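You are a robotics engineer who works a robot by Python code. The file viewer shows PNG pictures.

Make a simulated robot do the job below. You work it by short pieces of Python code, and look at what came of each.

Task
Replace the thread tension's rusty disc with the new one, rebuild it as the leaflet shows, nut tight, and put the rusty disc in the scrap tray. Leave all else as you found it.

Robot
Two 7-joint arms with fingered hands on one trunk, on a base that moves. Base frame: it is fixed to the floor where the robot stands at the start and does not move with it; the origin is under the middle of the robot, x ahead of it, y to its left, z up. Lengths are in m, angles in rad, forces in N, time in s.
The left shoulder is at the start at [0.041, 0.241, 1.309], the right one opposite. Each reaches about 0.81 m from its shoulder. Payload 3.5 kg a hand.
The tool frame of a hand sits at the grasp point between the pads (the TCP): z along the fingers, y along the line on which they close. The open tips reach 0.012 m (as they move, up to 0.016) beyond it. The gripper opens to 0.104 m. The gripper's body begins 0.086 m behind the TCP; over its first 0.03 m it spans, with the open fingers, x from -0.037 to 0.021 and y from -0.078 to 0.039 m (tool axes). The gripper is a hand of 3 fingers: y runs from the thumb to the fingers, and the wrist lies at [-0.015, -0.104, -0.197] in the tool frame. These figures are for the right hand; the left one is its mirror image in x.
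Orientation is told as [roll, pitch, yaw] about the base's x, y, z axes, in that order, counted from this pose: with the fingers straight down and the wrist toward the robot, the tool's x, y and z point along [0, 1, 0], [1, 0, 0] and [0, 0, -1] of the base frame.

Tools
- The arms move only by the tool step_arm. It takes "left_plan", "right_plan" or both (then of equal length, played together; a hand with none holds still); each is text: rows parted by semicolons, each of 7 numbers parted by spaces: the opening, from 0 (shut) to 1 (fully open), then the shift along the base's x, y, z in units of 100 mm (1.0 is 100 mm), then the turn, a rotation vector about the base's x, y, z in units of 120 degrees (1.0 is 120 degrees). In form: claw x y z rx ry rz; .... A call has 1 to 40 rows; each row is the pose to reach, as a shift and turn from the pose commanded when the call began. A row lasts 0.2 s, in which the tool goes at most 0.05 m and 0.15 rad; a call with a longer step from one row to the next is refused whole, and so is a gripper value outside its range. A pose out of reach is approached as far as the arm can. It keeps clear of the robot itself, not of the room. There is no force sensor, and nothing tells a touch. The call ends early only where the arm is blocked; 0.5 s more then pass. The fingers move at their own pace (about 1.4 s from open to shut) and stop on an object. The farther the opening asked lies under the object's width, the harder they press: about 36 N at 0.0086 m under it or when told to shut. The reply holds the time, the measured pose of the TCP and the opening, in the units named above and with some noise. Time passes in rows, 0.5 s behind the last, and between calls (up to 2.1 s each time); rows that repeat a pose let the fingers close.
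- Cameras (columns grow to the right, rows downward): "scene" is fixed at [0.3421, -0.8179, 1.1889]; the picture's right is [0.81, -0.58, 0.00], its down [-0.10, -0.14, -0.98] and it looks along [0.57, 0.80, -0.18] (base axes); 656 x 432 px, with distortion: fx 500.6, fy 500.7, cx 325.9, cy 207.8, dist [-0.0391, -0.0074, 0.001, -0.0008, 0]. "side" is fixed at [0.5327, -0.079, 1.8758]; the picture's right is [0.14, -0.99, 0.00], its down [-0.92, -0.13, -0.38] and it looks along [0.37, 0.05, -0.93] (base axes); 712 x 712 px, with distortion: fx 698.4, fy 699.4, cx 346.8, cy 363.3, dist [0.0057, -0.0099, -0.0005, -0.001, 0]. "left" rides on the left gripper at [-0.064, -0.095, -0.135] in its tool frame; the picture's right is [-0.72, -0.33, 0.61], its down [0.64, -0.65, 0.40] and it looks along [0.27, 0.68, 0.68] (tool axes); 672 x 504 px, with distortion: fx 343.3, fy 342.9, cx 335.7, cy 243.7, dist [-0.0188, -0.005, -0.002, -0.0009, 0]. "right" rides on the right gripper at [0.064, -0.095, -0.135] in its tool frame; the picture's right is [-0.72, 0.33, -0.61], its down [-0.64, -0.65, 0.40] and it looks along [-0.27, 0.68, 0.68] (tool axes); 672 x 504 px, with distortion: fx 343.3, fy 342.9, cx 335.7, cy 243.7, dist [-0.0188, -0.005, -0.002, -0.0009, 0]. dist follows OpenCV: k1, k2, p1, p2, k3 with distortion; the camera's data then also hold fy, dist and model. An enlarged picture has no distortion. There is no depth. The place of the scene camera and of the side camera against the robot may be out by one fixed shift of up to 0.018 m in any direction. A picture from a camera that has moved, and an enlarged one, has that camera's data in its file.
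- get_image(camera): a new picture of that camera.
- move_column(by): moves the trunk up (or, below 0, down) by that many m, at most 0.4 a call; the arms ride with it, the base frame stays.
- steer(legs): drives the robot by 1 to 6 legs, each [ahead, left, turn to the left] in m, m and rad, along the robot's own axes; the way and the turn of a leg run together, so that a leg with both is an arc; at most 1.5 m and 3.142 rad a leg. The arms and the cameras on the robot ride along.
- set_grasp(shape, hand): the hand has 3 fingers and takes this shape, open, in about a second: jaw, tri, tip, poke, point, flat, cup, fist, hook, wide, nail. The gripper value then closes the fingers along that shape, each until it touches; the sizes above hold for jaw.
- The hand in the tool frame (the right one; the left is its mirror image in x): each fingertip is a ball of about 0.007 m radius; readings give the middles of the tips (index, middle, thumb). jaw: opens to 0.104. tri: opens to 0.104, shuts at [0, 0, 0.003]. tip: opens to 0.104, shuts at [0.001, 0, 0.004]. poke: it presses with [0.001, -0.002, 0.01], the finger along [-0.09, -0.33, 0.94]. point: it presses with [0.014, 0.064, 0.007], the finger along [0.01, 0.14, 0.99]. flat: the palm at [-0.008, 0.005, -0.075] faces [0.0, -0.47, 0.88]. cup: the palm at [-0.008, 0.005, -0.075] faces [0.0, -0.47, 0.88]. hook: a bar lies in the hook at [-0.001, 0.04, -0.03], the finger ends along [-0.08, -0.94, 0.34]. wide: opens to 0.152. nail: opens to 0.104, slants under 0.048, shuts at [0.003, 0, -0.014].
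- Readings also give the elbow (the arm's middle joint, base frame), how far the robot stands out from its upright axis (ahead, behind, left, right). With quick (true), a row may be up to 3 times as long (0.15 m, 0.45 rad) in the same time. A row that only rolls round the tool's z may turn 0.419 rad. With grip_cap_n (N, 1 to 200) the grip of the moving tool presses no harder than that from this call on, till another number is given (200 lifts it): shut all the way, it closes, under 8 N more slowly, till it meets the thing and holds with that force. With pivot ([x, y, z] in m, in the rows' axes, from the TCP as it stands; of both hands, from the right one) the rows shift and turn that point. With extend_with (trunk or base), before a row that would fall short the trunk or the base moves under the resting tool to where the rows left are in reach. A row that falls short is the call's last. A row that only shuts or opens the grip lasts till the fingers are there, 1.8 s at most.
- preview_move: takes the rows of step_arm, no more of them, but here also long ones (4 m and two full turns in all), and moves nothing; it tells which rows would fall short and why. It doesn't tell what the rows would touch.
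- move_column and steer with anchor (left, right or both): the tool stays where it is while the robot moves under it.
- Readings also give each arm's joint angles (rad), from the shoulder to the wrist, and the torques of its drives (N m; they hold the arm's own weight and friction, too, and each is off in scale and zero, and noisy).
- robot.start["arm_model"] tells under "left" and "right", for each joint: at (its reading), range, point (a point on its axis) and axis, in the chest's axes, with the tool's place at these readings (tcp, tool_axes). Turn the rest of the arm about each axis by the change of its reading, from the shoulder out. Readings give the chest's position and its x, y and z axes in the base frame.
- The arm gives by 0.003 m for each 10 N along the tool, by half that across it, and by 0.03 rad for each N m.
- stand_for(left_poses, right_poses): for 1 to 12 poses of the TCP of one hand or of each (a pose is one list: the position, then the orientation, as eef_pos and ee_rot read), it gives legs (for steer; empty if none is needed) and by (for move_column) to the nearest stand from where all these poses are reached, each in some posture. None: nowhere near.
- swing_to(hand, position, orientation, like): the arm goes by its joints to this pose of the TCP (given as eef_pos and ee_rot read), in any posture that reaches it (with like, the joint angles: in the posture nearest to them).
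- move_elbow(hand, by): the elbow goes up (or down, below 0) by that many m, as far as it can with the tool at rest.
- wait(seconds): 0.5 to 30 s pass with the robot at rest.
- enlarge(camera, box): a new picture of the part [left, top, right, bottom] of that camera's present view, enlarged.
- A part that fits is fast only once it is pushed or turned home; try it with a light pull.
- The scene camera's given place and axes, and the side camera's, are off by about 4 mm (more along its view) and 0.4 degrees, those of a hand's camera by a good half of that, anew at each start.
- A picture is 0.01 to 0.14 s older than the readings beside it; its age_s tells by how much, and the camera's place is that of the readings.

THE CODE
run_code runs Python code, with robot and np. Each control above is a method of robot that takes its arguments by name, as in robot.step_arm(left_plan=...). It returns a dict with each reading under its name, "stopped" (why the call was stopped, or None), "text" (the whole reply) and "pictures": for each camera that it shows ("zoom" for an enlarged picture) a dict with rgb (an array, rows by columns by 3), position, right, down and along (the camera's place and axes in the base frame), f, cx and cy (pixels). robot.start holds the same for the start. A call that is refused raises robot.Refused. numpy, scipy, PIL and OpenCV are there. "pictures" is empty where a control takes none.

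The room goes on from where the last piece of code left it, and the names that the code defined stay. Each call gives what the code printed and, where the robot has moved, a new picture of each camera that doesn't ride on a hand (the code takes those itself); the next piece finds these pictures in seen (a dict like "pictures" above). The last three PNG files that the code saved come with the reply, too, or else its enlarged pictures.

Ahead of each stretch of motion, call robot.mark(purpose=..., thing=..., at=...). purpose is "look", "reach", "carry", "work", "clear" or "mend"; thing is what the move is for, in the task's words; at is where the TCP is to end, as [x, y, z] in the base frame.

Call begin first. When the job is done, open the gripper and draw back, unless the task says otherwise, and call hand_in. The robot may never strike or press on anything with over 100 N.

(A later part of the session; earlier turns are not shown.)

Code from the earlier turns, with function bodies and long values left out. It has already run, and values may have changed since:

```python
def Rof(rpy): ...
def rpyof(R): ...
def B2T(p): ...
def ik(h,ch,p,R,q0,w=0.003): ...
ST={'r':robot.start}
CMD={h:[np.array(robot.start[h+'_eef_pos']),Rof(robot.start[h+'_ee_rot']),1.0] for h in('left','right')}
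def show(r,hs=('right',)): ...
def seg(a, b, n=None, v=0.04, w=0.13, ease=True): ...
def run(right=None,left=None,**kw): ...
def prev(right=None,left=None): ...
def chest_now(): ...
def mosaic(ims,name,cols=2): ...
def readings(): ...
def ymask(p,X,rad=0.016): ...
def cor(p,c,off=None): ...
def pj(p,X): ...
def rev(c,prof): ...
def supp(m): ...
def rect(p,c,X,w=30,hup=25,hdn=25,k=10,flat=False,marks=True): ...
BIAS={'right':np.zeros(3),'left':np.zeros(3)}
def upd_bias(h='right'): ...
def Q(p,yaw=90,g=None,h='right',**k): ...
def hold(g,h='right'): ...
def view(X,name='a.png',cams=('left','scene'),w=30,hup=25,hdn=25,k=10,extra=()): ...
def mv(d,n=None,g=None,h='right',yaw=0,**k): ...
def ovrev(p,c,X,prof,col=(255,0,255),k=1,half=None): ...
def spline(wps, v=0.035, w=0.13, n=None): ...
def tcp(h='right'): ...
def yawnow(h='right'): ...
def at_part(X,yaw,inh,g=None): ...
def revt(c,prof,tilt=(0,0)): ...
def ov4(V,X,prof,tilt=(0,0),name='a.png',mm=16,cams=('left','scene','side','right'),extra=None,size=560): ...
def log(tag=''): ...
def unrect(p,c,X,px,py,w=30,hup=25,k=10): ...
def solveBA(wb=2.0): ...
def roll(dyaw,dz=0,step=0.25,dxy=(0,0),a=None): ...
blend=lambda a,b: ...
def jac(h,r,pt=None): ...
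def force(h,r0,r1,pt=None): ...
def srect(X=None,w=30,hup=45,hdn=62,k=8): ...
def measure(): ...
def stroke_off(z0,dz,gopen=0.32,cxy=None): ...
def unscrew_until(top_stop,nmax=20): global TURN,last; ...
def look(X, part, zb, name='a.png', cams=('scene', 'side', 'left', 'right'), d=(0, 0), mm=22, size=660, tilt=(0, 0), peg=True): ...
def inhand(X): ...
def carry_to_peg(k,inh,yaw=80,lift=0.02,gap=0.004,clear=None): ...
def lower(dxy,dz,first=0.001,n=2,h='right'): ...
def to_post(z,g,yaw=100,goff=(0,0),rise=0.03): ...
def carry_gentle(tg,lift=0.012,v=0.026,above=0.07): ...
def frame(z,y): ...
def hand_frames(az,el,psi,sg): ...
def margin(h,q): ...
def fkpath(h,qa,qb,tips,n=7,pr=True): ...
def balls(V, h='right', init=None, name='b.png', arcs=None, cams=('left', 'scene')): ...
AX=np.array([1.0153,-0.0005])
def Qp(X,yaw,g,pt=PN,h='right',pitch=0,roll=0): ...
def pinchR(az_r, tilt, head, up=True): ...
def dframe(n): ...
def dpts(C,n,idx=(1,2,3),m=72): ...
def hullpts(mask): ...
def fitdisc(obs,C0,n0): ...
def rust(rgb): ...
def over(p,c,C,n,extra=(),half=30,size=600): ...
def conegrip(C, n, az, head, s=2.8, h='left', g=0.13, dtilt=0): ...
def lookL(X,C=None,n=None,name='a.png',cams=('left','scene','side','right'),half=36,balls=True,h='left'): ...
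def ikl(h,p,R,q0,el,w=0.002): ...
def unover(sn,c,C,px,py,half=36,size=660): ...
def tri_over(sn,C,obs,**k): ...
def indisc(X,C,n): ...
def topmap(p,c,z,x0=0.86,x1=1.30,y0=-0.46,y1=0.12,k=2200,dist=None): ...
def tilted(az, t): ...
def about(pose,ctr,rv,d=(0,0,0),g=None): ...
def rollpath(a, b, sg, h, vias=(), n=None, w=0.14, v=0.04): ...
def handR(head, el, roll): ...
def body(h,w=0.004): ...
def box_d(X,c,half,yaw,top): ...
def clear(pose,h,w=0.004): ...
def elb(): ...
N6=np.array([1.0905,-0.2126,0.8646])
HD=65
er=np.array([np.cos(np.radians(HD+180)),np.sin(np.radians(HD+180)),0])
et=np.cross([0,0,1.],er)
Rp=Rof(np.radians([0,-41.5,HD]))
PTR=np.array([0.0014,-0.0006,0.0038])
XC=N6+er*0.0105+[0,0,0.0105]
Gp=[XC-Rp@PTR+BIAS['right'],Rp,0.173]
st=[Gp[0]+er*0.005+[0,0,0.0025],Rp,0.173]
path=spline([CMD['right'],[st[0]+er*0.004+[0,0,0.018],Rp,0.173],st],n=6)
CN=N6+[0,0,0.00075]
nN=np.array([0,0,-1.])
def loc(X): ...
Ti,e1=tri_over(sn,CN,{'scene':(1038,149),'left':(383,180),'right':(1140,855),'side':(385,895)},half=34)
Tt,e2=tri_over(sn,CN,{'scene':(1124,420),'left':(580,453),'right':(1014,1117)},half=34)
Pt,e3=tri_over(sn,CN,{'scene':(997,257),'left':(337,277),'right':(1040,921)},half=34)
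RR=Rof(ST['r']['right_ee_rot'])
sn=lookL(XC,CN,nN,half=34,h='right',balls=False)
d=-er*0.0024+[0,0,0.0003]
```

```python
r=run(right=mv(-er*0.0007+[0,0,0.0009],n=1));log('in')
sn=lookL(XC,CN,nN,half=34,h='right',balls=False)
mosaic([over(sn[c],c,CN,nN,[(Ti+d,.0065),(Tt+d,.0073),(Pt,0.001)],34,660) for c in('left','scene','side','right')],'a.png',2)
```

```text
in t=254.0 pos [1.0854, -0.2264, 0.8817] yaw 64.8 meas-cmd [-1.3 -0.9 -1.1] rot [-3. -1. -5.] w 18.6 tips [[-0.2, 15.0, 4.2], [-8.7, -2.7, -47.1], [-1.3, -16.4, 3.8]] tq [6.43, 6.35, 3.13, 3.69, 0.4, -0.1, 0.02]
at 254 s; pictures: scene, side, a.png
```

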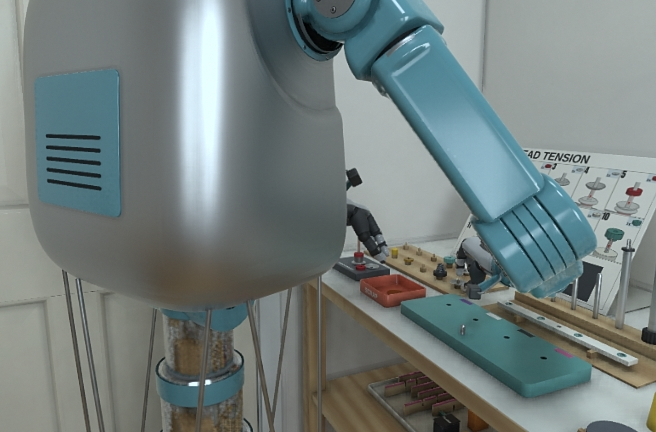

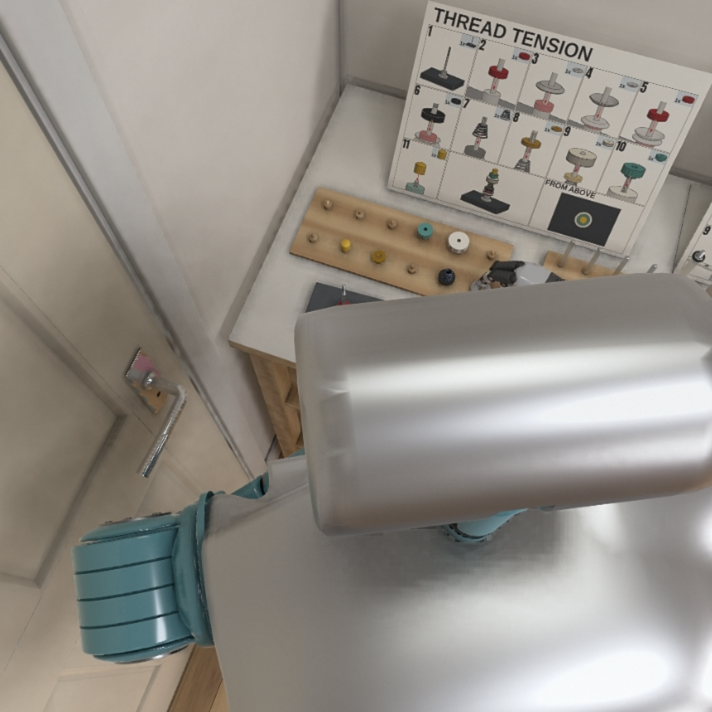

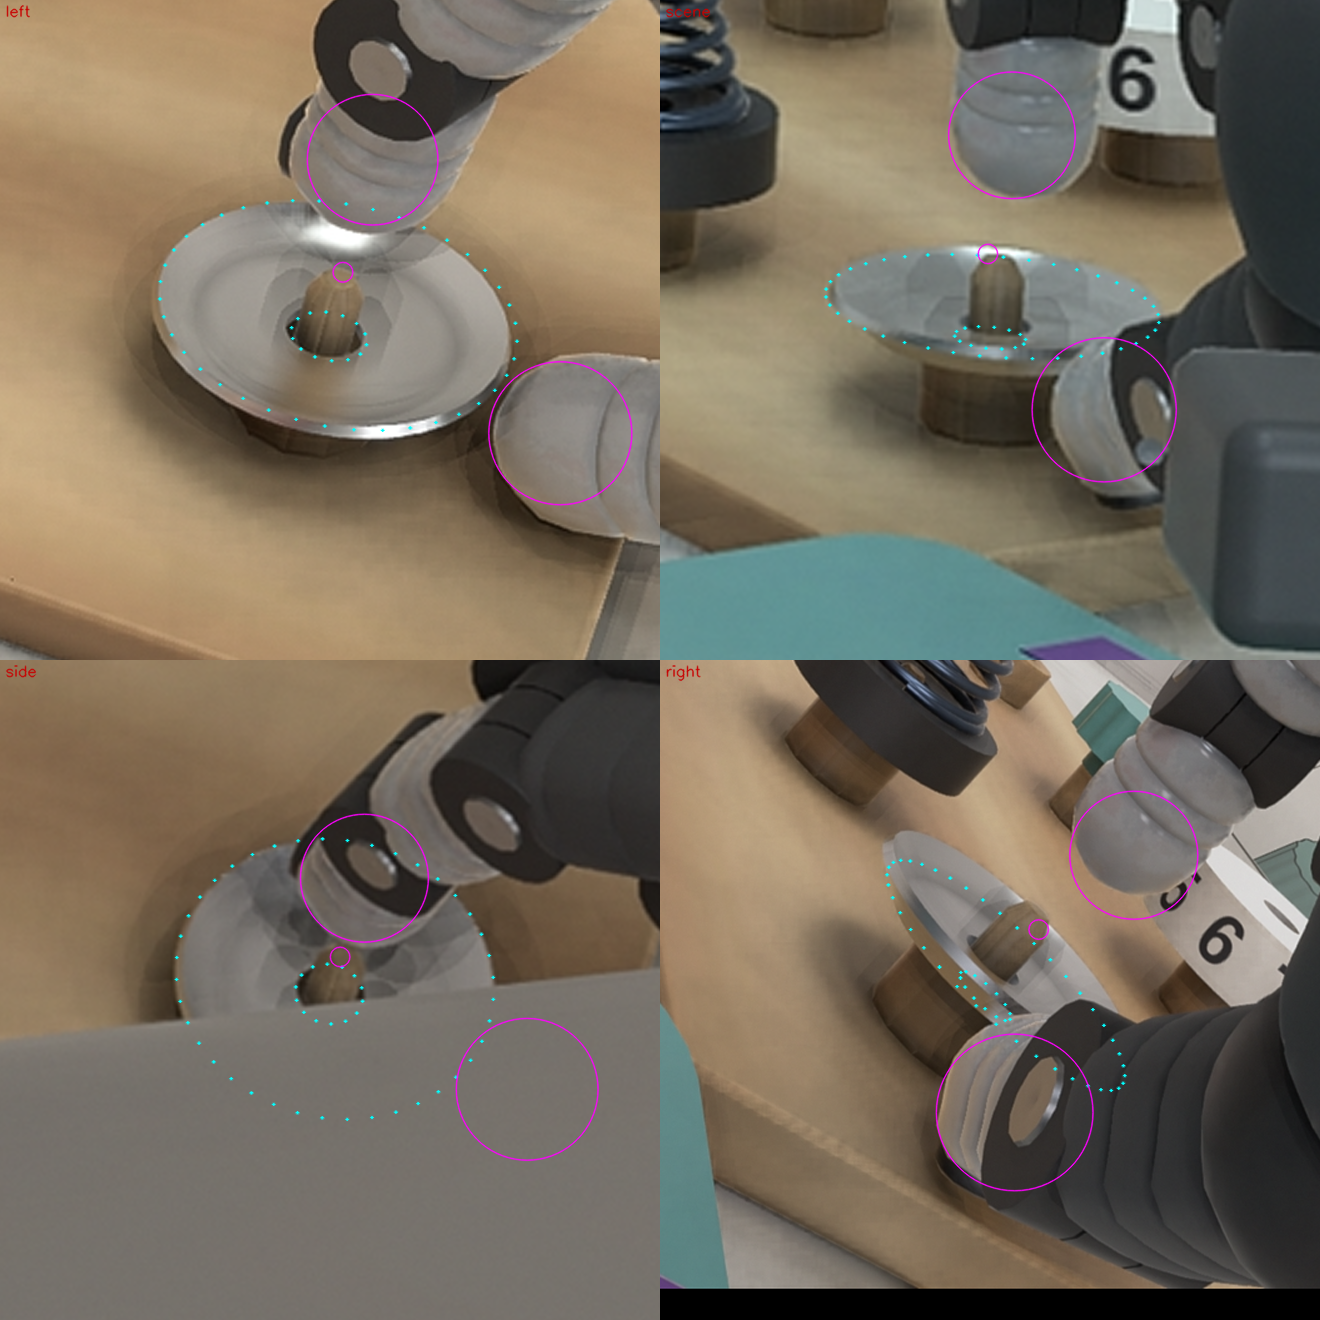

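```python
a=mv(-er*0.0007,n=1)
a+=[[a[0][0],a[0][1],0.0]]
r=run(right=a,grip_cap_n=5);log('close')
sn=lookL(XC,CN,None,half=34,h='right',balls=False)
```

```text
close t=255.8 pos [1.0847, -0.2263, 0.8821] yaw 64.8 meas-cmd [-2.2 -1.4 -0.7] rot [-3. -1. -5.] w 2.9 tips [[1.8, 3.0, 2.7], [-8.7, -3.3, -51.9], [0.1, -10.0, 2.4]] tq [6.57, 6.17, 3.33, 5.31, 0.72, -0.23, 0.07]
at 256 s; pictures: scene, side, a.png
```

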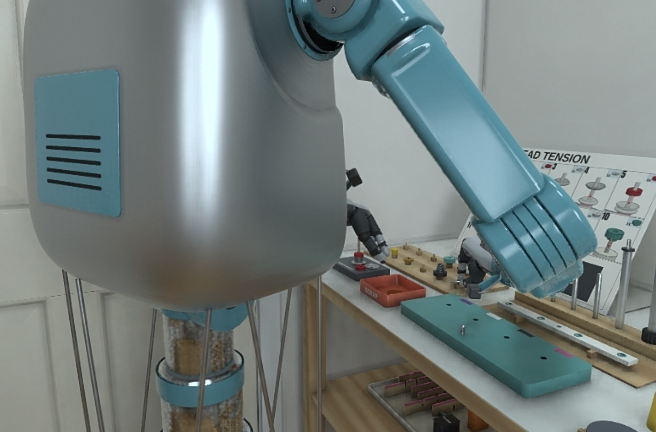

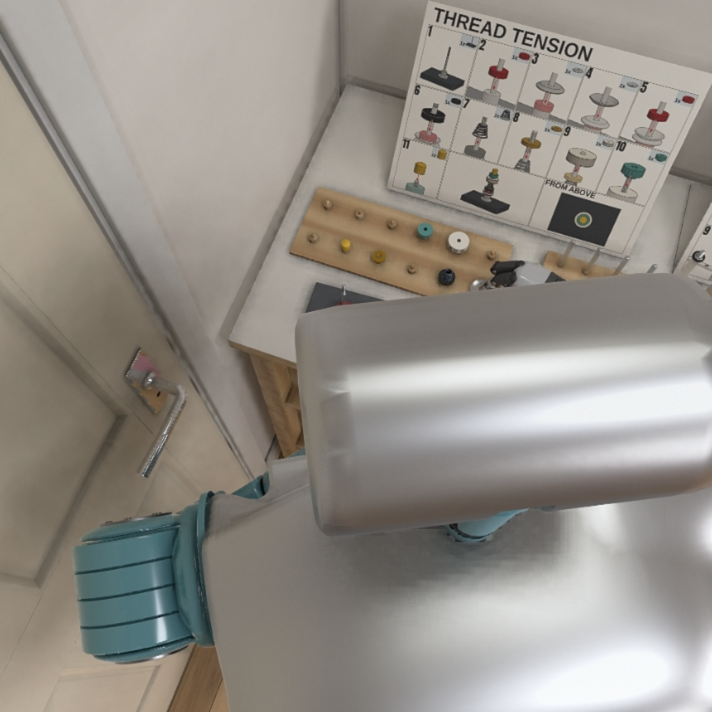

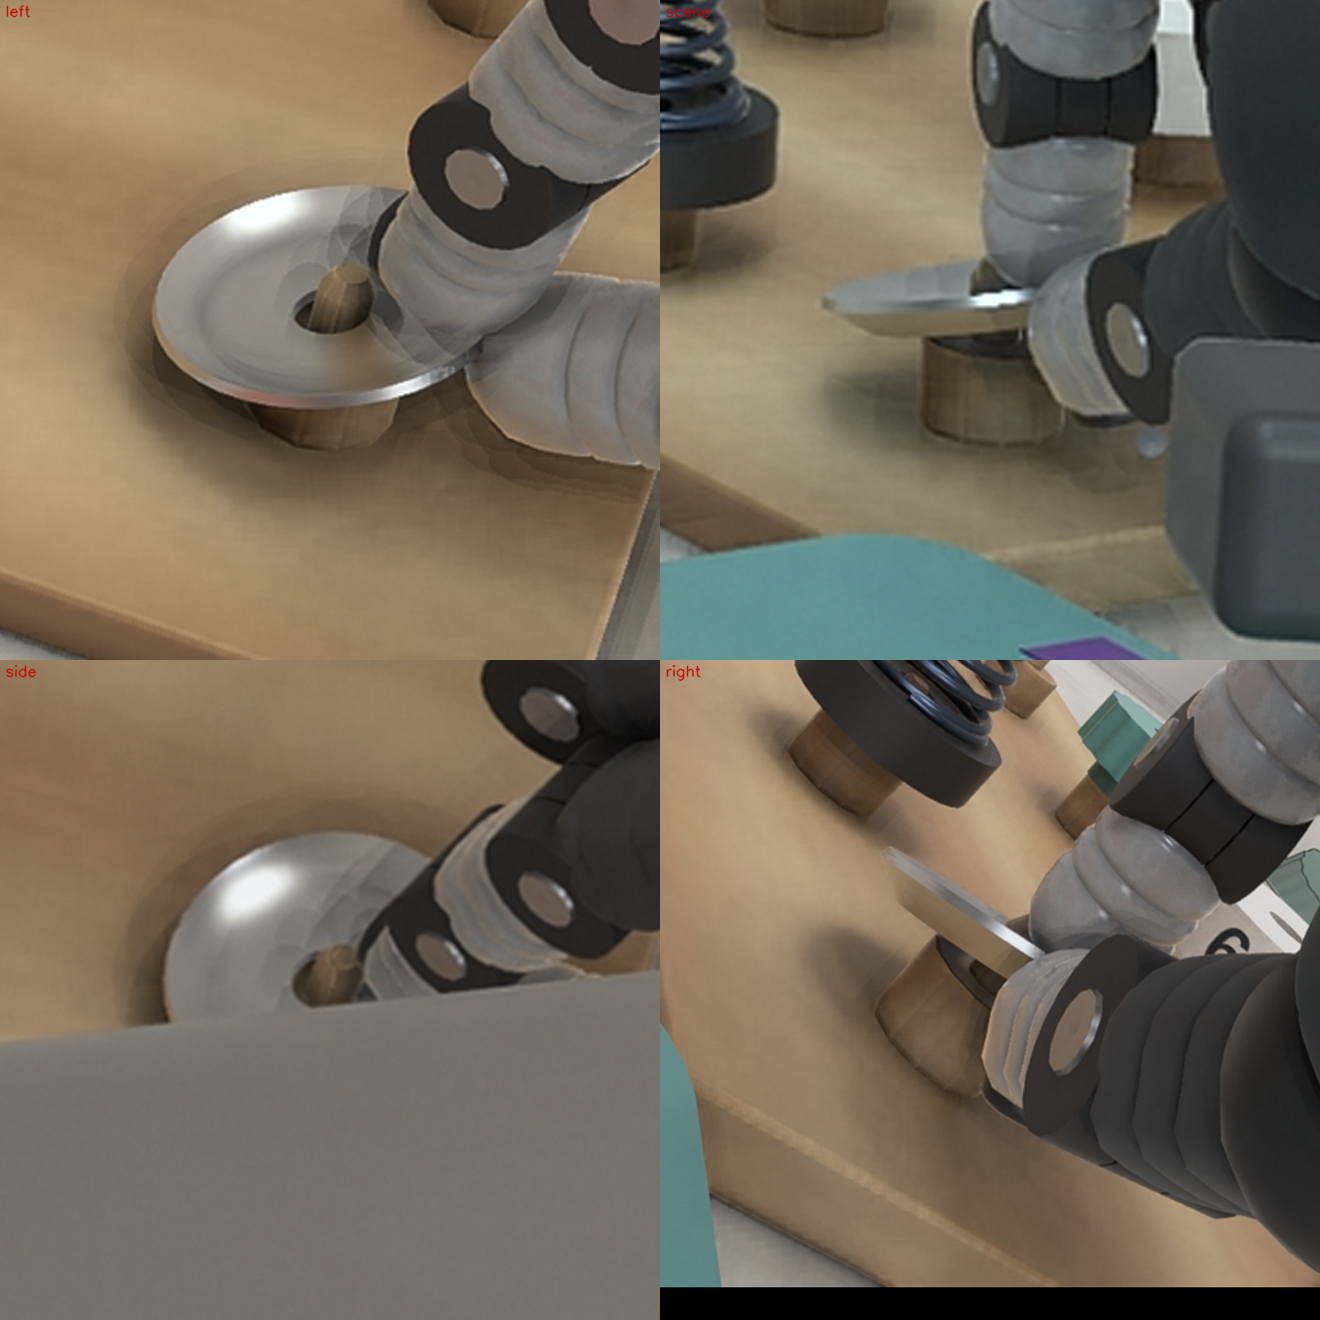

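```python
def fitrim(sn,Cv,pts,C0,n0,half=34,ring=2,extra=None):
    # pts: {cam:[(px,py),..]} on the disc's outline in the mosaic about Cv
    obs=[]
    for c,L in pts.items():
        q=cor(sn[c],c);o=[]
        for px,py in L:
            O,d=unover(sn,c,Cv,px,py,half=half);o.append(pj(q,O+d*0.3)[0])
        obs.append((q,np.array(o)))
    return fitdisc(obs,C0,n0)
pts={'left':[(153,310),(165,265),(200,228),(260,197),(330,186),(400,189),(165,352),(210,388),(300,408),(380,399),(450,370)],
     'scene':[(822,302),(850,280),(910,266),(968,261),(870,332),(940,335),(1010,330)],
     'side':[(165,985),(178,925),(220,872),(280,839),(340,831),(400,843),(430,858)],
     'right':[(884,850),(900,900),(950,935),(1000,970),(940,877),(1000,920)]}
n0=-tilted(245,15)
C4,n4,e=fitrim(sn,CN,pts,N6+[0,0,0.0026],n0);print(loc(C4),e,'tilt',np.degrees(np.arccos(-n4[2])),'high az',np.degrees(np.arctan2(n4[1],n4[0]))%360)
Ti2,e1=tri_over(sn,CN,{'scene':(1056,228),'left':(447,278),'right':(1097,912)},half=34)
Tt2,e2=tri_over(sn,CN,{'scene':(1103,338),'left':(542,368),'right':(1064,1035)},half=34)
def slant(X,C,n):
    r_,w=indisc(X,C,n);return round((r_-10.8)*0.829-(w+0.75)*0.559,1),round((r_-10.8)*0.559+(w+0.75)*0.829-0.65,1)
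for T,e in((Ti2,e1),(Tt2,e2)): print(loc(T),e,'slant,normal',slant(T,C4,n4))
mosaic([over(sn[c],c,CN,None,[(Ti2,.0065),(Tt2,.0073)]+[(x,0.0001) for x in dpts(C4,n4,(2,0),40)],34,660) for c in('left','scene','side','right')],'a.png',2)
```

```text
[-0.5 -0.2  2.6] 0.1139844910066557 tilt 15.949317315405612 high az 265.9713423850622
[ 9.6 -0.2 14.7] [1.7 1.4 1.3] slant,normal (np.float64(6.3), np.float64(-6.4))
[18.8  1.7  6.6] [0.8 0.5 0.8] slant,normal (np.float64(6.3), np.float64(6.1))
at 256 s; pictures: a.png
```

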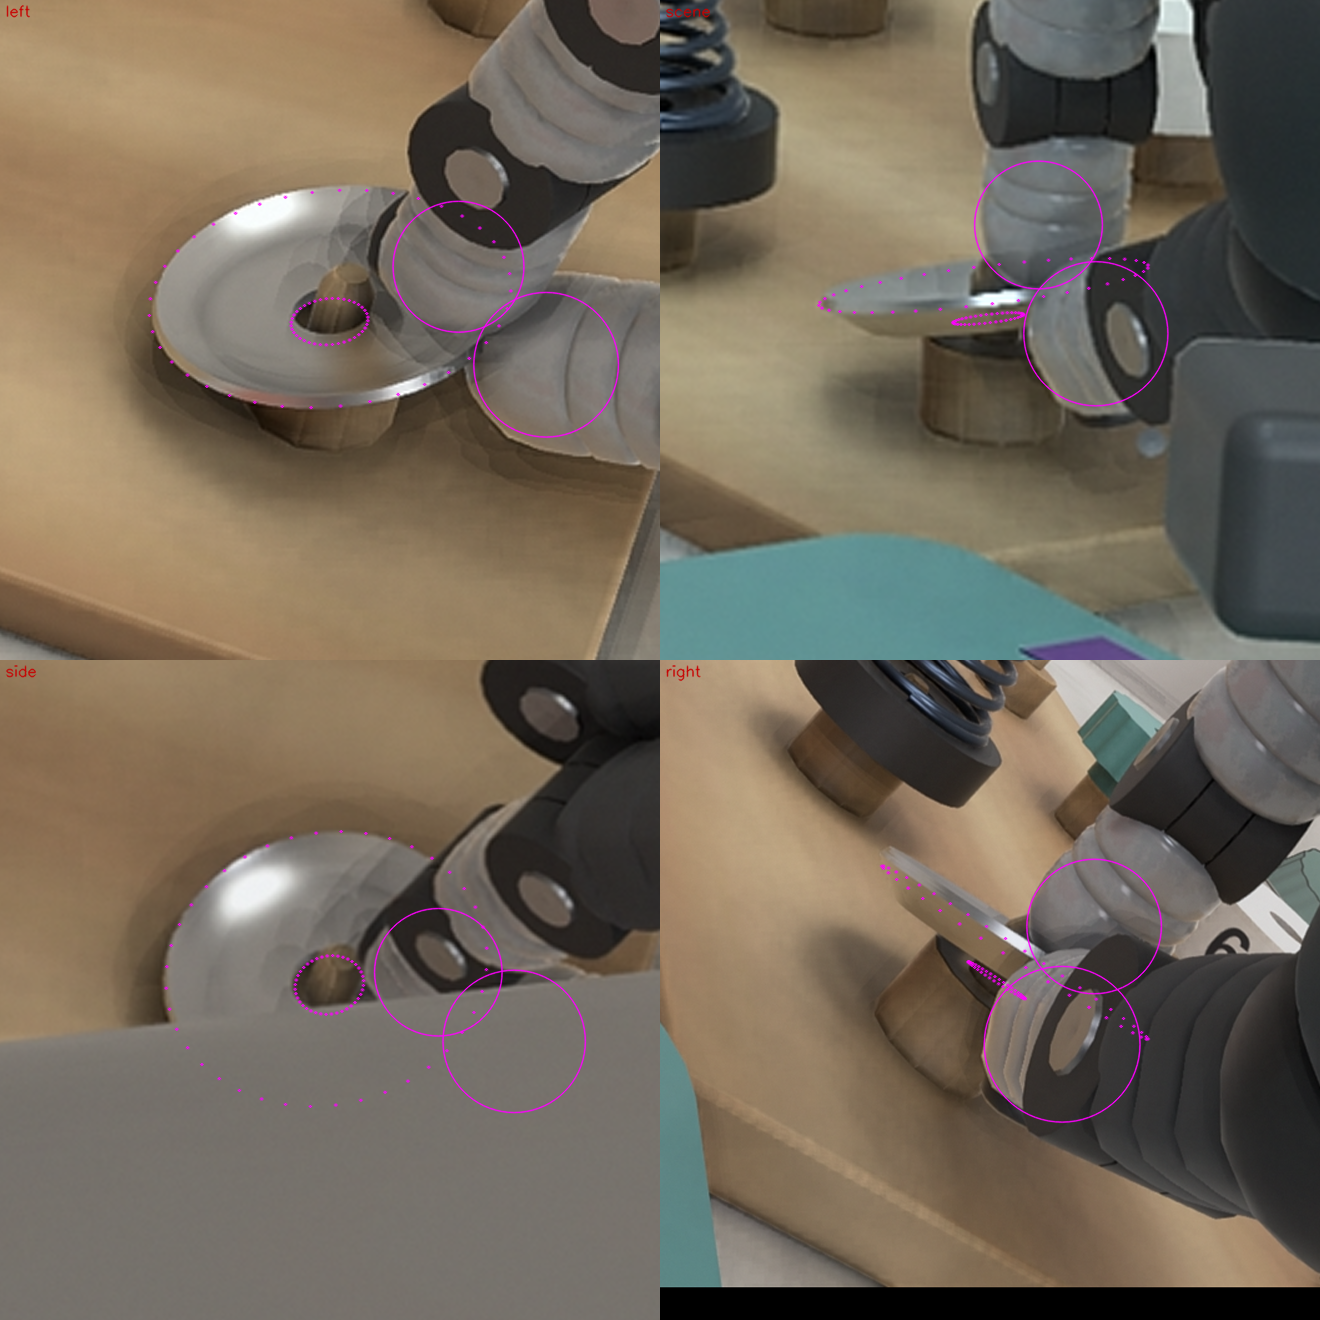

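```python
a=mv(-er*0.0022+[0,0,-0.0003],n=3)
r=run(right=a,grip_cap_n=2);log('deeper')
sn=lookL(XC,CN,None,half=34,h='right',balls=False)
```

```text
deeper t=256.7 pos [1.0863, -0.2248, 0.8809] yaw 64.9 meas-cmd [-1.6 -1.9 -1.6] rot [-2. -1. -4.] w 3.9 tips [[1.2, 3.5, 2.9], [-9.0, -3.4, -53.4], [0.1, -10.0, 2.4]] tq [6.74, 6.08, 3.2, 4.55, 0.62, -0.18, 0.02]
at 257 s; pictures: scene, side, a.png
```

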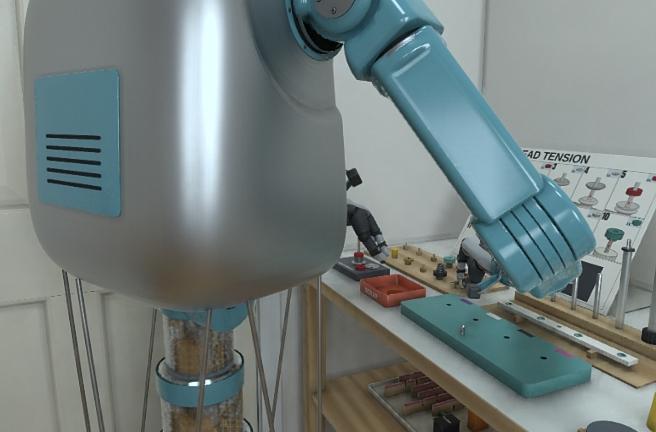

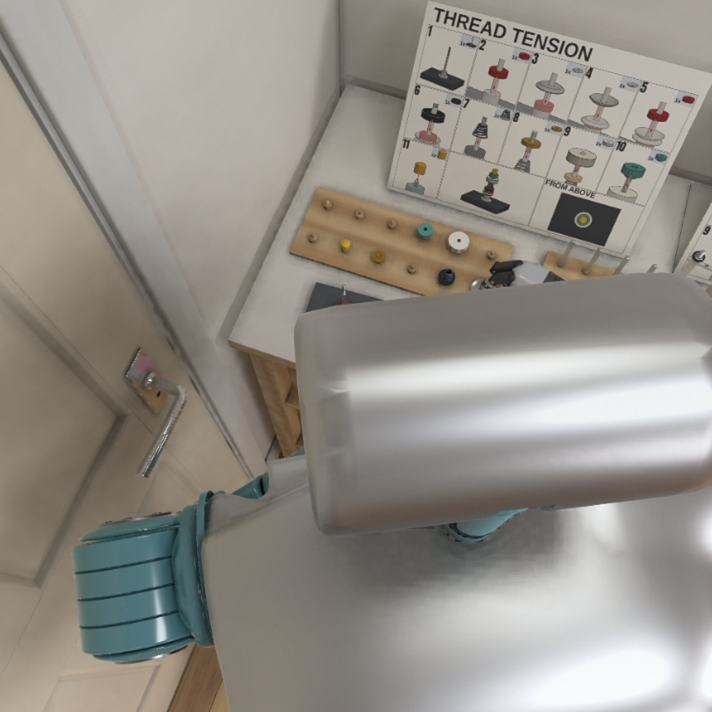

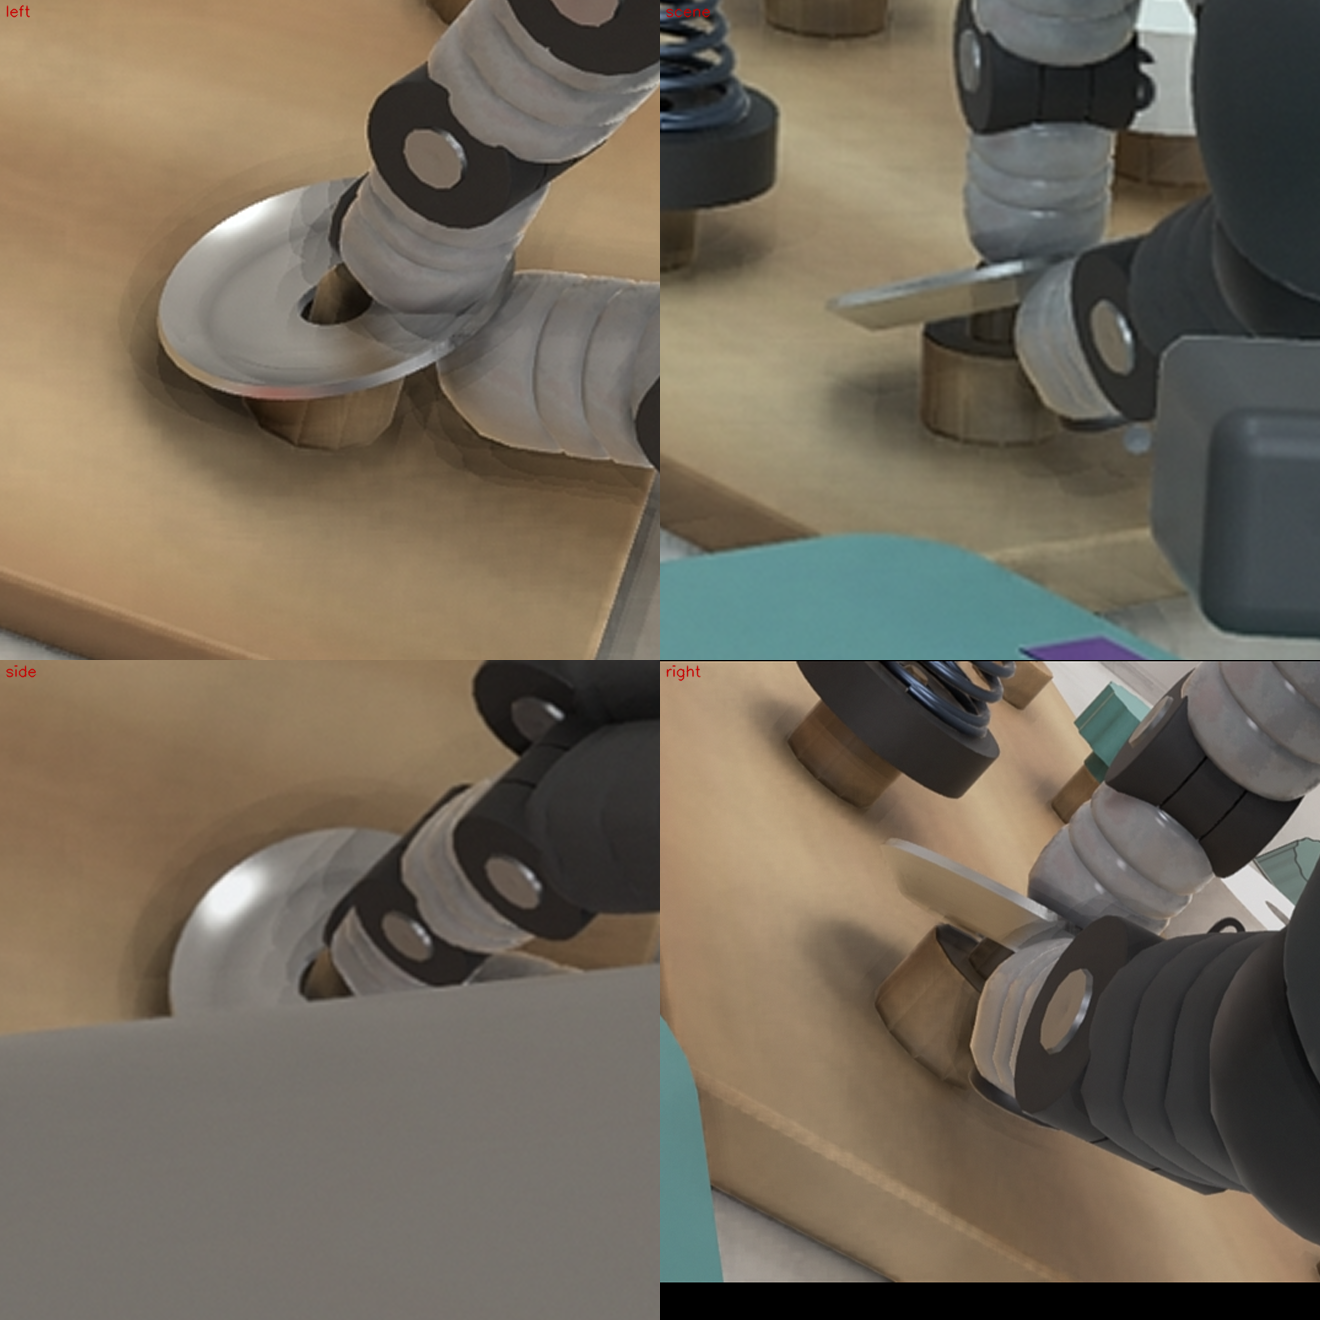

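```python
robot.mark(purpose="carry",thing="new disc",at=[1.013,-0.018,0.962])
a=mv(er*0.0008+[0,0,0.002],n=1)
a+=seg(a[0],[a[0][0]+[0,0,0.035],a[0][1],0.0],n=5)
r=run(right=a,grip_cap_n=5);log('lift')
Cv=CN+[0,0,0.041]
sn=lookL(Cv,Cv,None,half=34,h='right',balls=False)
```

```text
lift t=258.3 pos [1.0879, -0.2246, 0.9191] yaw 64.9 meas-cmd [ 0.4 -1.  -0.4] rot [-2. -3. -4.] w 3.7 tips [[1.2, 3.5, 2.9], [-8.3, -2.9, -56.6], [-0.1, -8.5, 2.0]] tq [6.05, 7.31, 4.11, 4.36, 0.55, -0.03, -0.01]
at 258 s; pictures: scene, side, a.png
```

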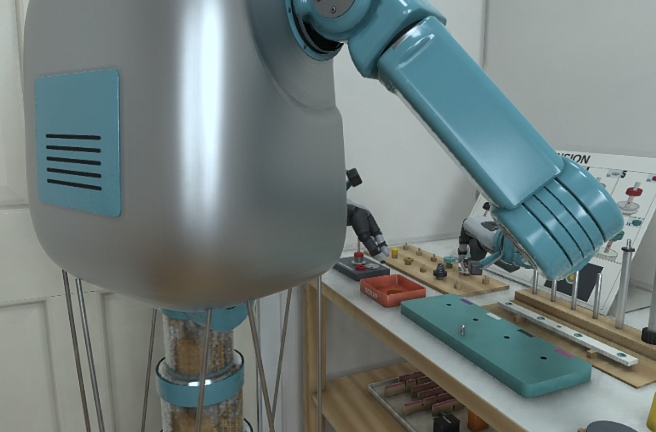

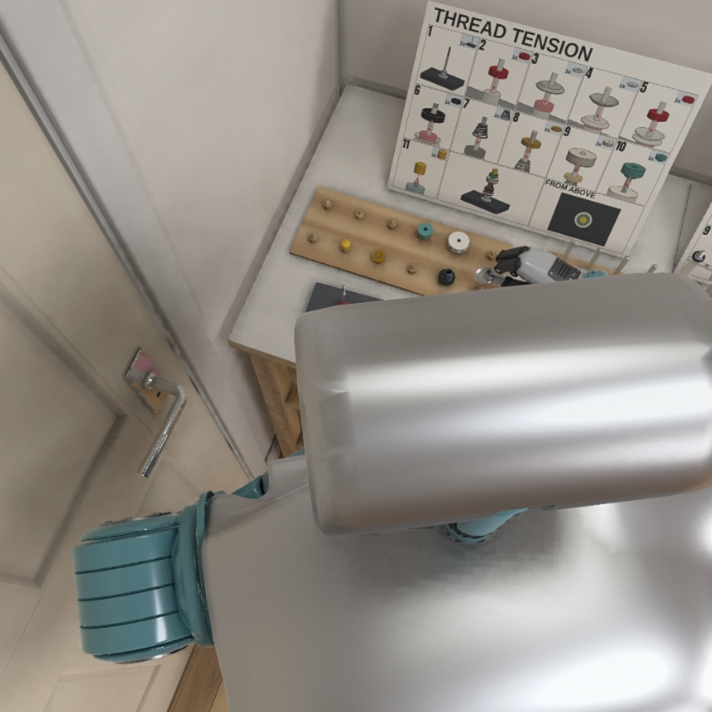

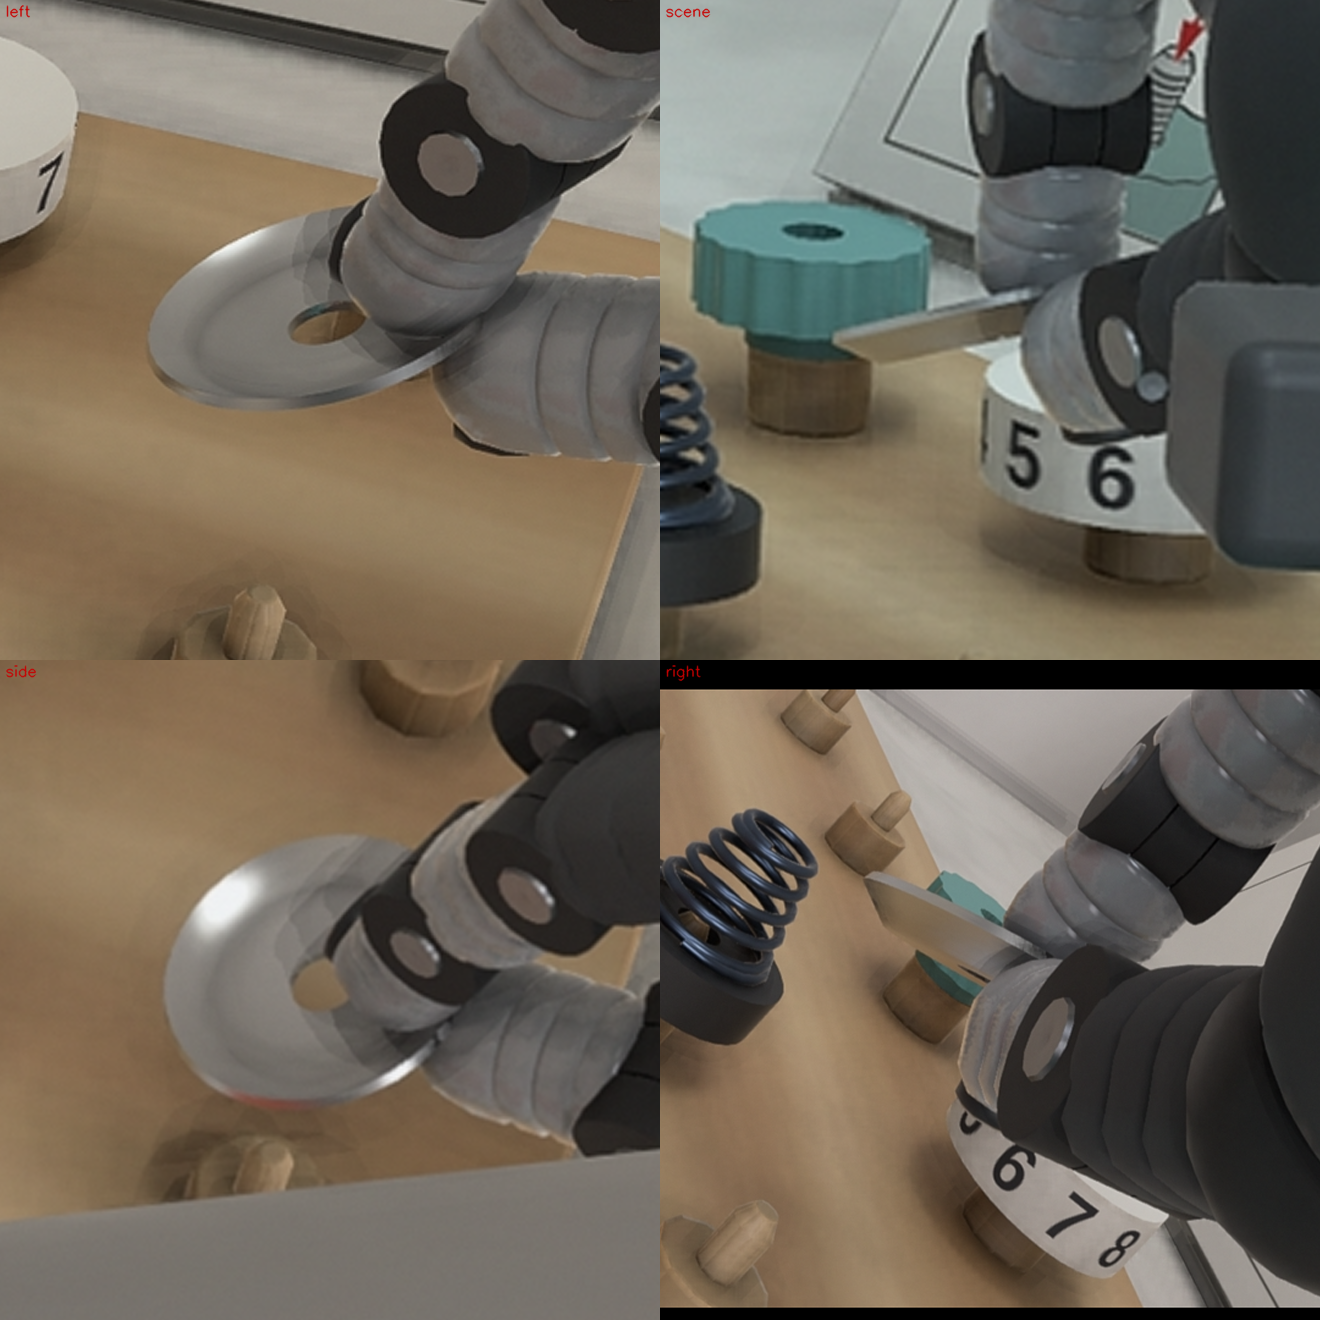

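```python
pts={'left':[(148,338),(165,292),(210,250),(270,222),(330,208),(160,380),(200,403),(260,410),(330,402),(400,382)],
     'scene':[(832,340),(900,320),(970,302),(1030,287),(868,361),(940,349),(1010,335)],
     'side':[(164,990),(175,935),(215,878),(275,843),(340,834),(400,845),(178,1045),(225,1092),(300,1108),(370,1092),(420,1063)]}
C5,n5,e=fitrim(sn,Cv,pts,Cv,-tilted(262,24));print(C5,n5,e,'tilt',np.degrees(np.arccos(-n5[2])),'high az',np.degrees(np.arctan2(n5[1],n5[0]))%360)
Ti2,e1=tri_over(sn,Cv,{'scene':(1048,250),'left':(410,272),'side':(400,968)},half=34)
print(e1,'index disc r,w',np.round(indisc(Ti2,C5,n5),1),slant(Ti2,C5,n5))
RR=Rof(ST['r']['right_ee_rot']);inC=RR.T@(C5-tcp());inN=RR.T@n5;inI=RR.T@(Ti2-tcp());print((inC*1000).round(1),inN.round(3),(inI*1000).round(1))
mosaic([over(sn[c],c,Cv,None,[(Ti2,.0065)]+[(x,0.0001) for x in dpts(C5,n5,(2,0),40)],34,660) for c in('left','scene','side','right')],'a.png',2)
# left back to its waiting pose
WAIT=[np.array([0.835,0.075,0.912]),Rof(np.radians([0,-48,0])),1.0];qW=np.array([-0.693,0.225,-0.208,2.066,-0.105,0.194,0.122])
qL0=np.array(ST['r']['left_joint angles']);o=fkpath('left',qL0,qW,[np.array([0,0.02,0.004]),np.array([0,-0.02,0.003])],n=9)
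```

```text
[ 1.0915 -0.2122  0.9058] [-0.0248 -0.3845 -0.9228] 0.10738106777714262 tilt 22.661240118630303 high az 266.3165006275009
[1.5 0.8 0.8] index disc r,w [ 9.4 -6.3] (np.float64(1.9), np.float64(-6.0))
[ 2.   0.7 18.4] [-0.139 -0.88   0.454] [1.  2.2 7.2]
0.0 elb [0.59  0.227 1.014] wr [0.793 0.045 1.078] cam [ 0.876 -0.012  1.076] tips [0.977 0.06  0.931] [0.951 0.03  0.93 ]
0.12 elb [0.558 0.217 1.008] wr [0.786 0.065 1.066] cam [0.877 0.027 1.088] tips [0.996 0.124 0.973] [0.978 0.089 0.966]
0.25 elb [0.525 0.207 1.005] wr [0.774 0.087 1.051] cam [0.863 0.06  1.091] tips [0.988 0.182 1.014] [0.978 0.146 1.001]
0.38 elb [0.492 0.196 1.007] wr [0.757 0.109 1.033] cam [0.839 0.081 1.085] tips [0.965 0.22  1.049] [0.961 0.186 1.03 ]
0.5 elb [0.459 0.186 1.012] wr [0.733 0.131 1.015] cam [0.811 0.094 1.068] tips [0.939 0.236 1.07 ] [0.936 0.205 1.044]
0.62 elb [0.426 0.177 1.021] wr [0.704 0.153 0.998] cam [0.78  0.101 1.041] tips [0.916 0.233 1.069] [0.911 0.209 1.038]
0.75 elb [0.394 0.169 1.035] wr [0.67  0.174 0.984] cam [0.745 0.11  1.006] tips [0.894 0.225 1.041] [0.884 0.208 1.006]
0.88 elb [0.364 0.161 1.052] wr [0.631 0.193 0.973] cam [0.704 0.124 0.968] tips [0.865 0.225 0.989] [0.847 0.214 0.955]
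1.0 elb [0.335 0.155 1.073] wr [0.588 0.212 0.968] cam [0.655 0.144 0.933] tips [0.82  0.242 0.924] [0.792 0.236 0.896]
at 258 s; pictures: a.png
```

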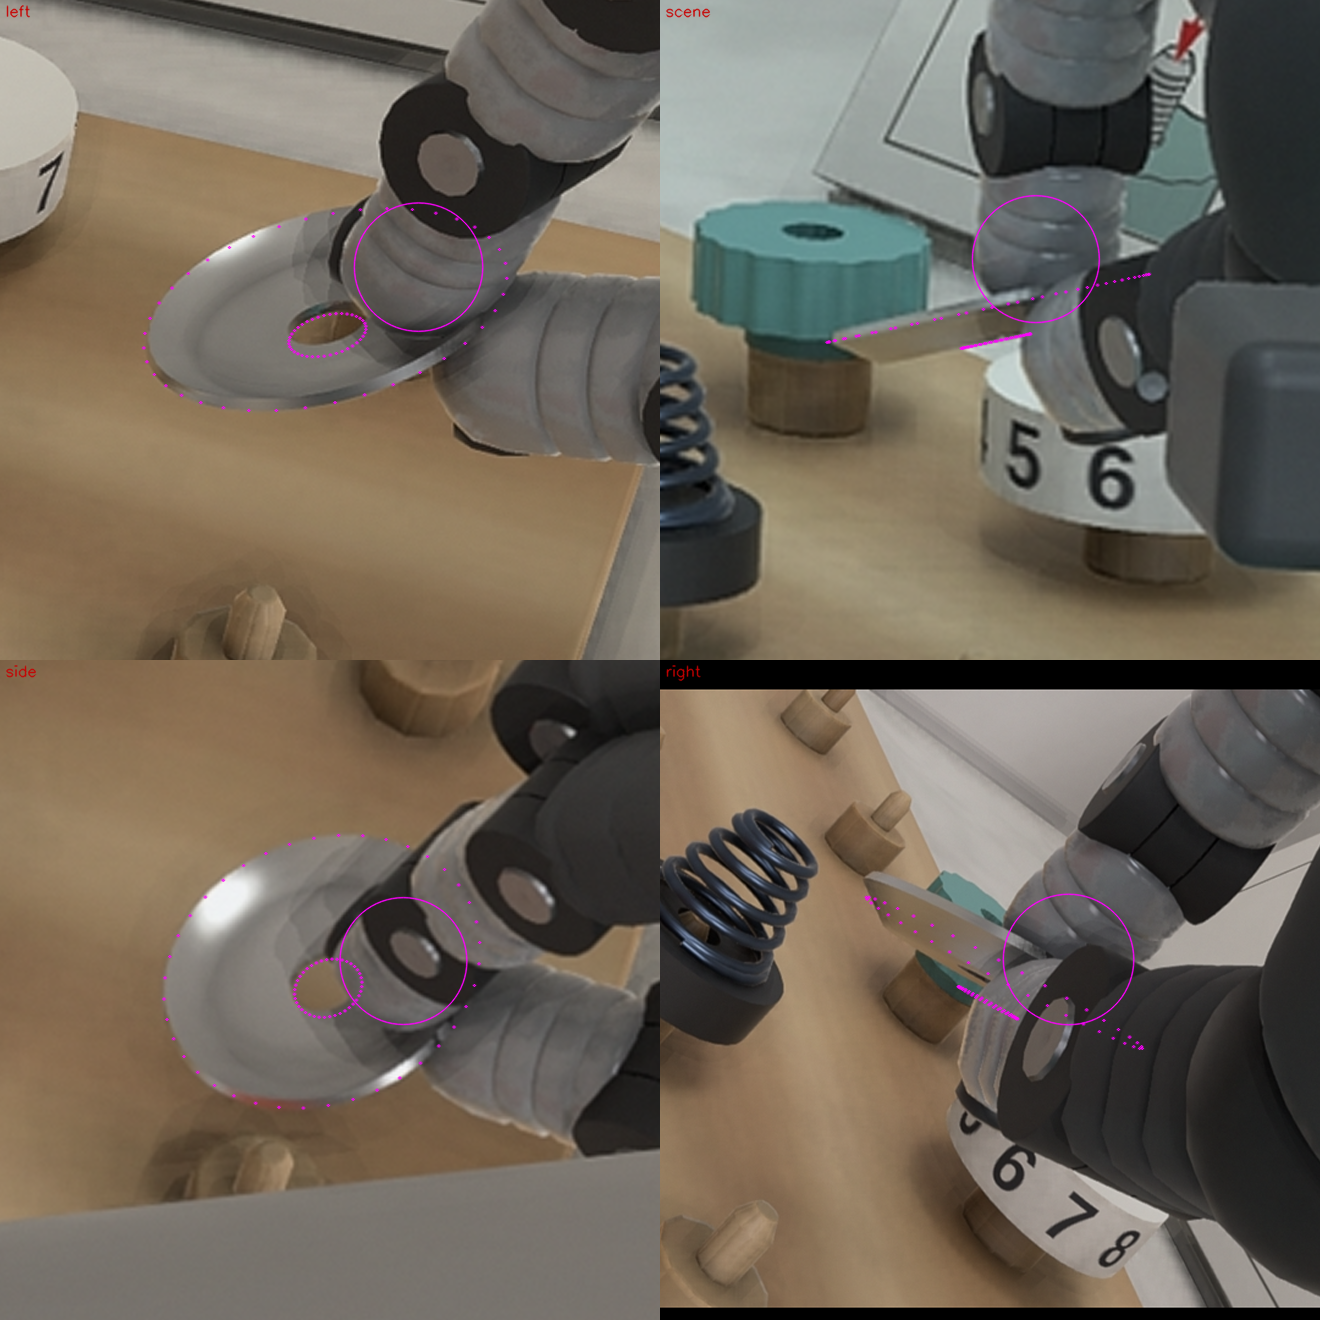

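```python
robot.mark(purpose="clear",thing="scrap tray",at=WAIT[0].tolist())
try:
    r=robot.swing_to(hand='left',position=WAIT[0].tolist(),orientation=rpyof(WAIT[1]).tolist(),like=qW.tolist());ST['r']=r
    CMD['left']=[WAIT[0].copy(),WAIT[1].copy(),0.22];show(r,('left',))
except robot.Refused as ex: print('refused',ex)
def placeR(C,n,az,inC,inN,inI):
    e=inI-inC;e-=inN*(e@inN);e/=np.linalg.norm(e);A=np.c_[e,np.cross(inN,e),inN]
    rh=np.array([np.cos(np.radians(az)),np.sin(np.radians(az)),0]);rd=rh-n*(rh@n);rd/=np.linalg.norm(rd);B=np.c_[rd,np.cross(n,rd),n]
    R=B@A.T;return [np.array(C)-R@inC,R,0.0]
qR0=np.array(ST['r']['right_joint angles']);print(qR0);ch=chest_now()
for az in(250,262):
    HOV=placeR(np.r_[AX,0.985]+0.02*np.array([np.cos(np.radians(az)),np.sin(np.radians(az)),0]),tilted(az,18),az,inC,inN,inI);print(az,HOV[0].round(4),HOV[1].round(2).tolist())
    for q0 in([0.1,0.3,-0.5,1.75,0.9,-0.6,2.3],[0.5,0.63,-1.16,1.78,0.47,-0.23,-2.9],[0.66,0.67,-1.38,1.78,2.8,0.2,0.9]):
        q,e,pts=ik('right',ch,HOV[0],HOV[1],np.array(q0));print(q.round(2),round(e,5),pts[1:].round(3).tolist())
        if e<1e-3:
            o=fkpath('right',qR0,q,[inC,np.array([0,0.035,-0.035])],n=11,pr=False);print('    disc',o[::2,3].round(2).tolist(),'min z cam/disc/knuckle',o[:,2:,2].min(0).round(3))
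    for sg in(1,-1):
        path=rollpath(CMD['right'],HOV,sg,'right',vias=[[1.085,-0.21,0.97],[1.03,-0.10,1.0]]);print('  rows',sg,len(path),prev(right=path)[:200].replace('\n',' | '),'clear',min(clear(p,'right')[0] for p in path))
```

```text
t 262.1 stopped None
left pos [0.834, 0.0746, 0.9127] cmd [0.835 0.075 0.912] rot [0.001, -0.839, -0.003] w 0.0212 
  tips [[0.0001, 0.0184, 0.0047], [0.0091, -0.0038, -0.046], [-0.0006, -0.0202, 0.0024]] 
  q [-0.693, 0.227, -0.209, 2.061, -0.094, 0.202, 0.11] tq [-2.64, 1.57, -0.52, 4.42, 0.28, 0.87, -0.03] elbowT [0.338 0.154 1.072]
[ 0.042  0.794 -0.398  1.623  2.372 -0.476 -1.749]
250 [ 1.0024 -0.0367  0.9831] [[0.96, -0.16, 0.23], [-0.19, 0.2, 0.96], [-0.19, -0.97, 0.16]]
[ 0.12  0.37 -0.47  1.91  1.06 -0.89  2.58] 4e-05 [[0.848, -0.289, 1.024], [0.989, -0.049, 1.056]]
    disc [[1.11, 0.01, 0.9], [1.04, 0.05, 0.93], [0.99, 0.09, 0.96], [0.97, 0.12, 0.98], [0.97, 0.16, 0.99], [0.99, 0.18, 0.98]] min z cam/disc/knuckle [0.956 0.904 0.944]
[ 0.78  0.79 -1.41  1.91  0.85 -0.25 -2.92] 0.00013 [[0.995, -0.317, 1.136], [0.989, -0.049, 1.056]]
    disc [[1.11, 0.01, 0.9], [1.1, 0.05, 0.89], [1.09, 0.09, 0.9], [1.07, 0.13, 0.93], [1.04, 0.16, 0.96], [0.99, 0.18, 0.98]] min z cam/disc/knuckle [0.924 0.894 0.931]
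[ 1.13  0.77 -1.85  1.91  2.81  0.16  1.59] 0.00018 [[1.032, -0.292, 1.188], [0.989, -0.049, 1.055]]
    disc [[1.11, 0.01, 0.9], [1.05, 0.09, 0.95], [1.0, 0.15, 1.0], [0.98, 0.18, 1.03], [0.98, 0.19, 1.02], [0.99, 0.18, 0.98]] min z cam/disc/knuckle [0.956 0.904 0.944]
  rows 1 25 every row is in reach | right fingertips at the last pose, as now bent (base frame): [[1.003, -0.034, 0.979], [0.98, -0.091, 0.977], [1.003, -0.037, 0.991]] clear 0.025235925355657614
  rows -1 23 every row is in reach | right fingertips at the last pose, as now bent (base frame): [[1.003, -0.034, 0.979], [0.98, -0.091, 0.977], [1.003, -0.037, 0.991]] clear 0.025238257494591722
262 [ 1.0103 -0.0386  0.9831] [[0.98, -0.19, 0.02], [0.01, 0.16, 0.99], [-0.19, -0.97, 0.16]]
[ 0.27  0.4  -0.48  1.74  1.35 -1.04  2.32] 5e-05 [[0.887, -0.278, 1.037], [1.041, -0.045, 1.056]]
    disc [[1.11, 0.01, 0.9], [1.05, 0.05, 0.93], [1.0, 0.09, 0.96], [0.98, 0.12, 0.99], [0.98, 0.15, 1.0], [1.0, 0.18, 0.98]] min z cam/disc/knuckle [0.956 0.904 0.944]
[ 1.36  0.71 -2.1   1.74  0.49  0.2  -2.31] 0.00022 [[1.052, -0.265, 1.228], [1.041, -0.045, 1.056]]
    disc [[1.11, 0.01, 0.9], [1.1, 0.07, 0.89], [1.1, 0.13, 0.91], [1.09, 0.17, 0.94], [1.05, 0.2, 0.98], [1.0, 0.18, 0.98]] min z cam/disc/knuckle [0.924 0.889 0.939]
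[ 1.2   0.76 -1.88  1.74  2.81 -0.19  1.56] 0.00013 [[1.04, -0.284, 1.202], [1.041, -0.045, 1.055]]
    disc [[1.11, 0.01, 0.9], [1.05, 0.09, 0.95], [1.0, 0.14, 0.99], [0.97, 0.17, 1.02], [0.97, 0.19, 1.02], [1.0, 0.18, 0.98]] min z cam/disc/knuckle [0.956 0.904 0.944]
  rows 1 24 every row is in reach | right fingertips at the last pose, as now bent (base frame): [[1.011, -0.036, 0.979], [1.0, -0.096, 0.977], [1.011, -0.039, 0.991]] clear 0.025234714058785364
  rows -1 24 right hand would fall short: row 17, 18, 19, 20, 21, 22, 23, 24 (row 17: joint 7 at its end (1 is at the shoulder); short by 0.006 m and 0.07 rad; another posture of the arm reaches the last pose; wit clear 0.025237039520950362
at 262 s; pictures: scene, side
```

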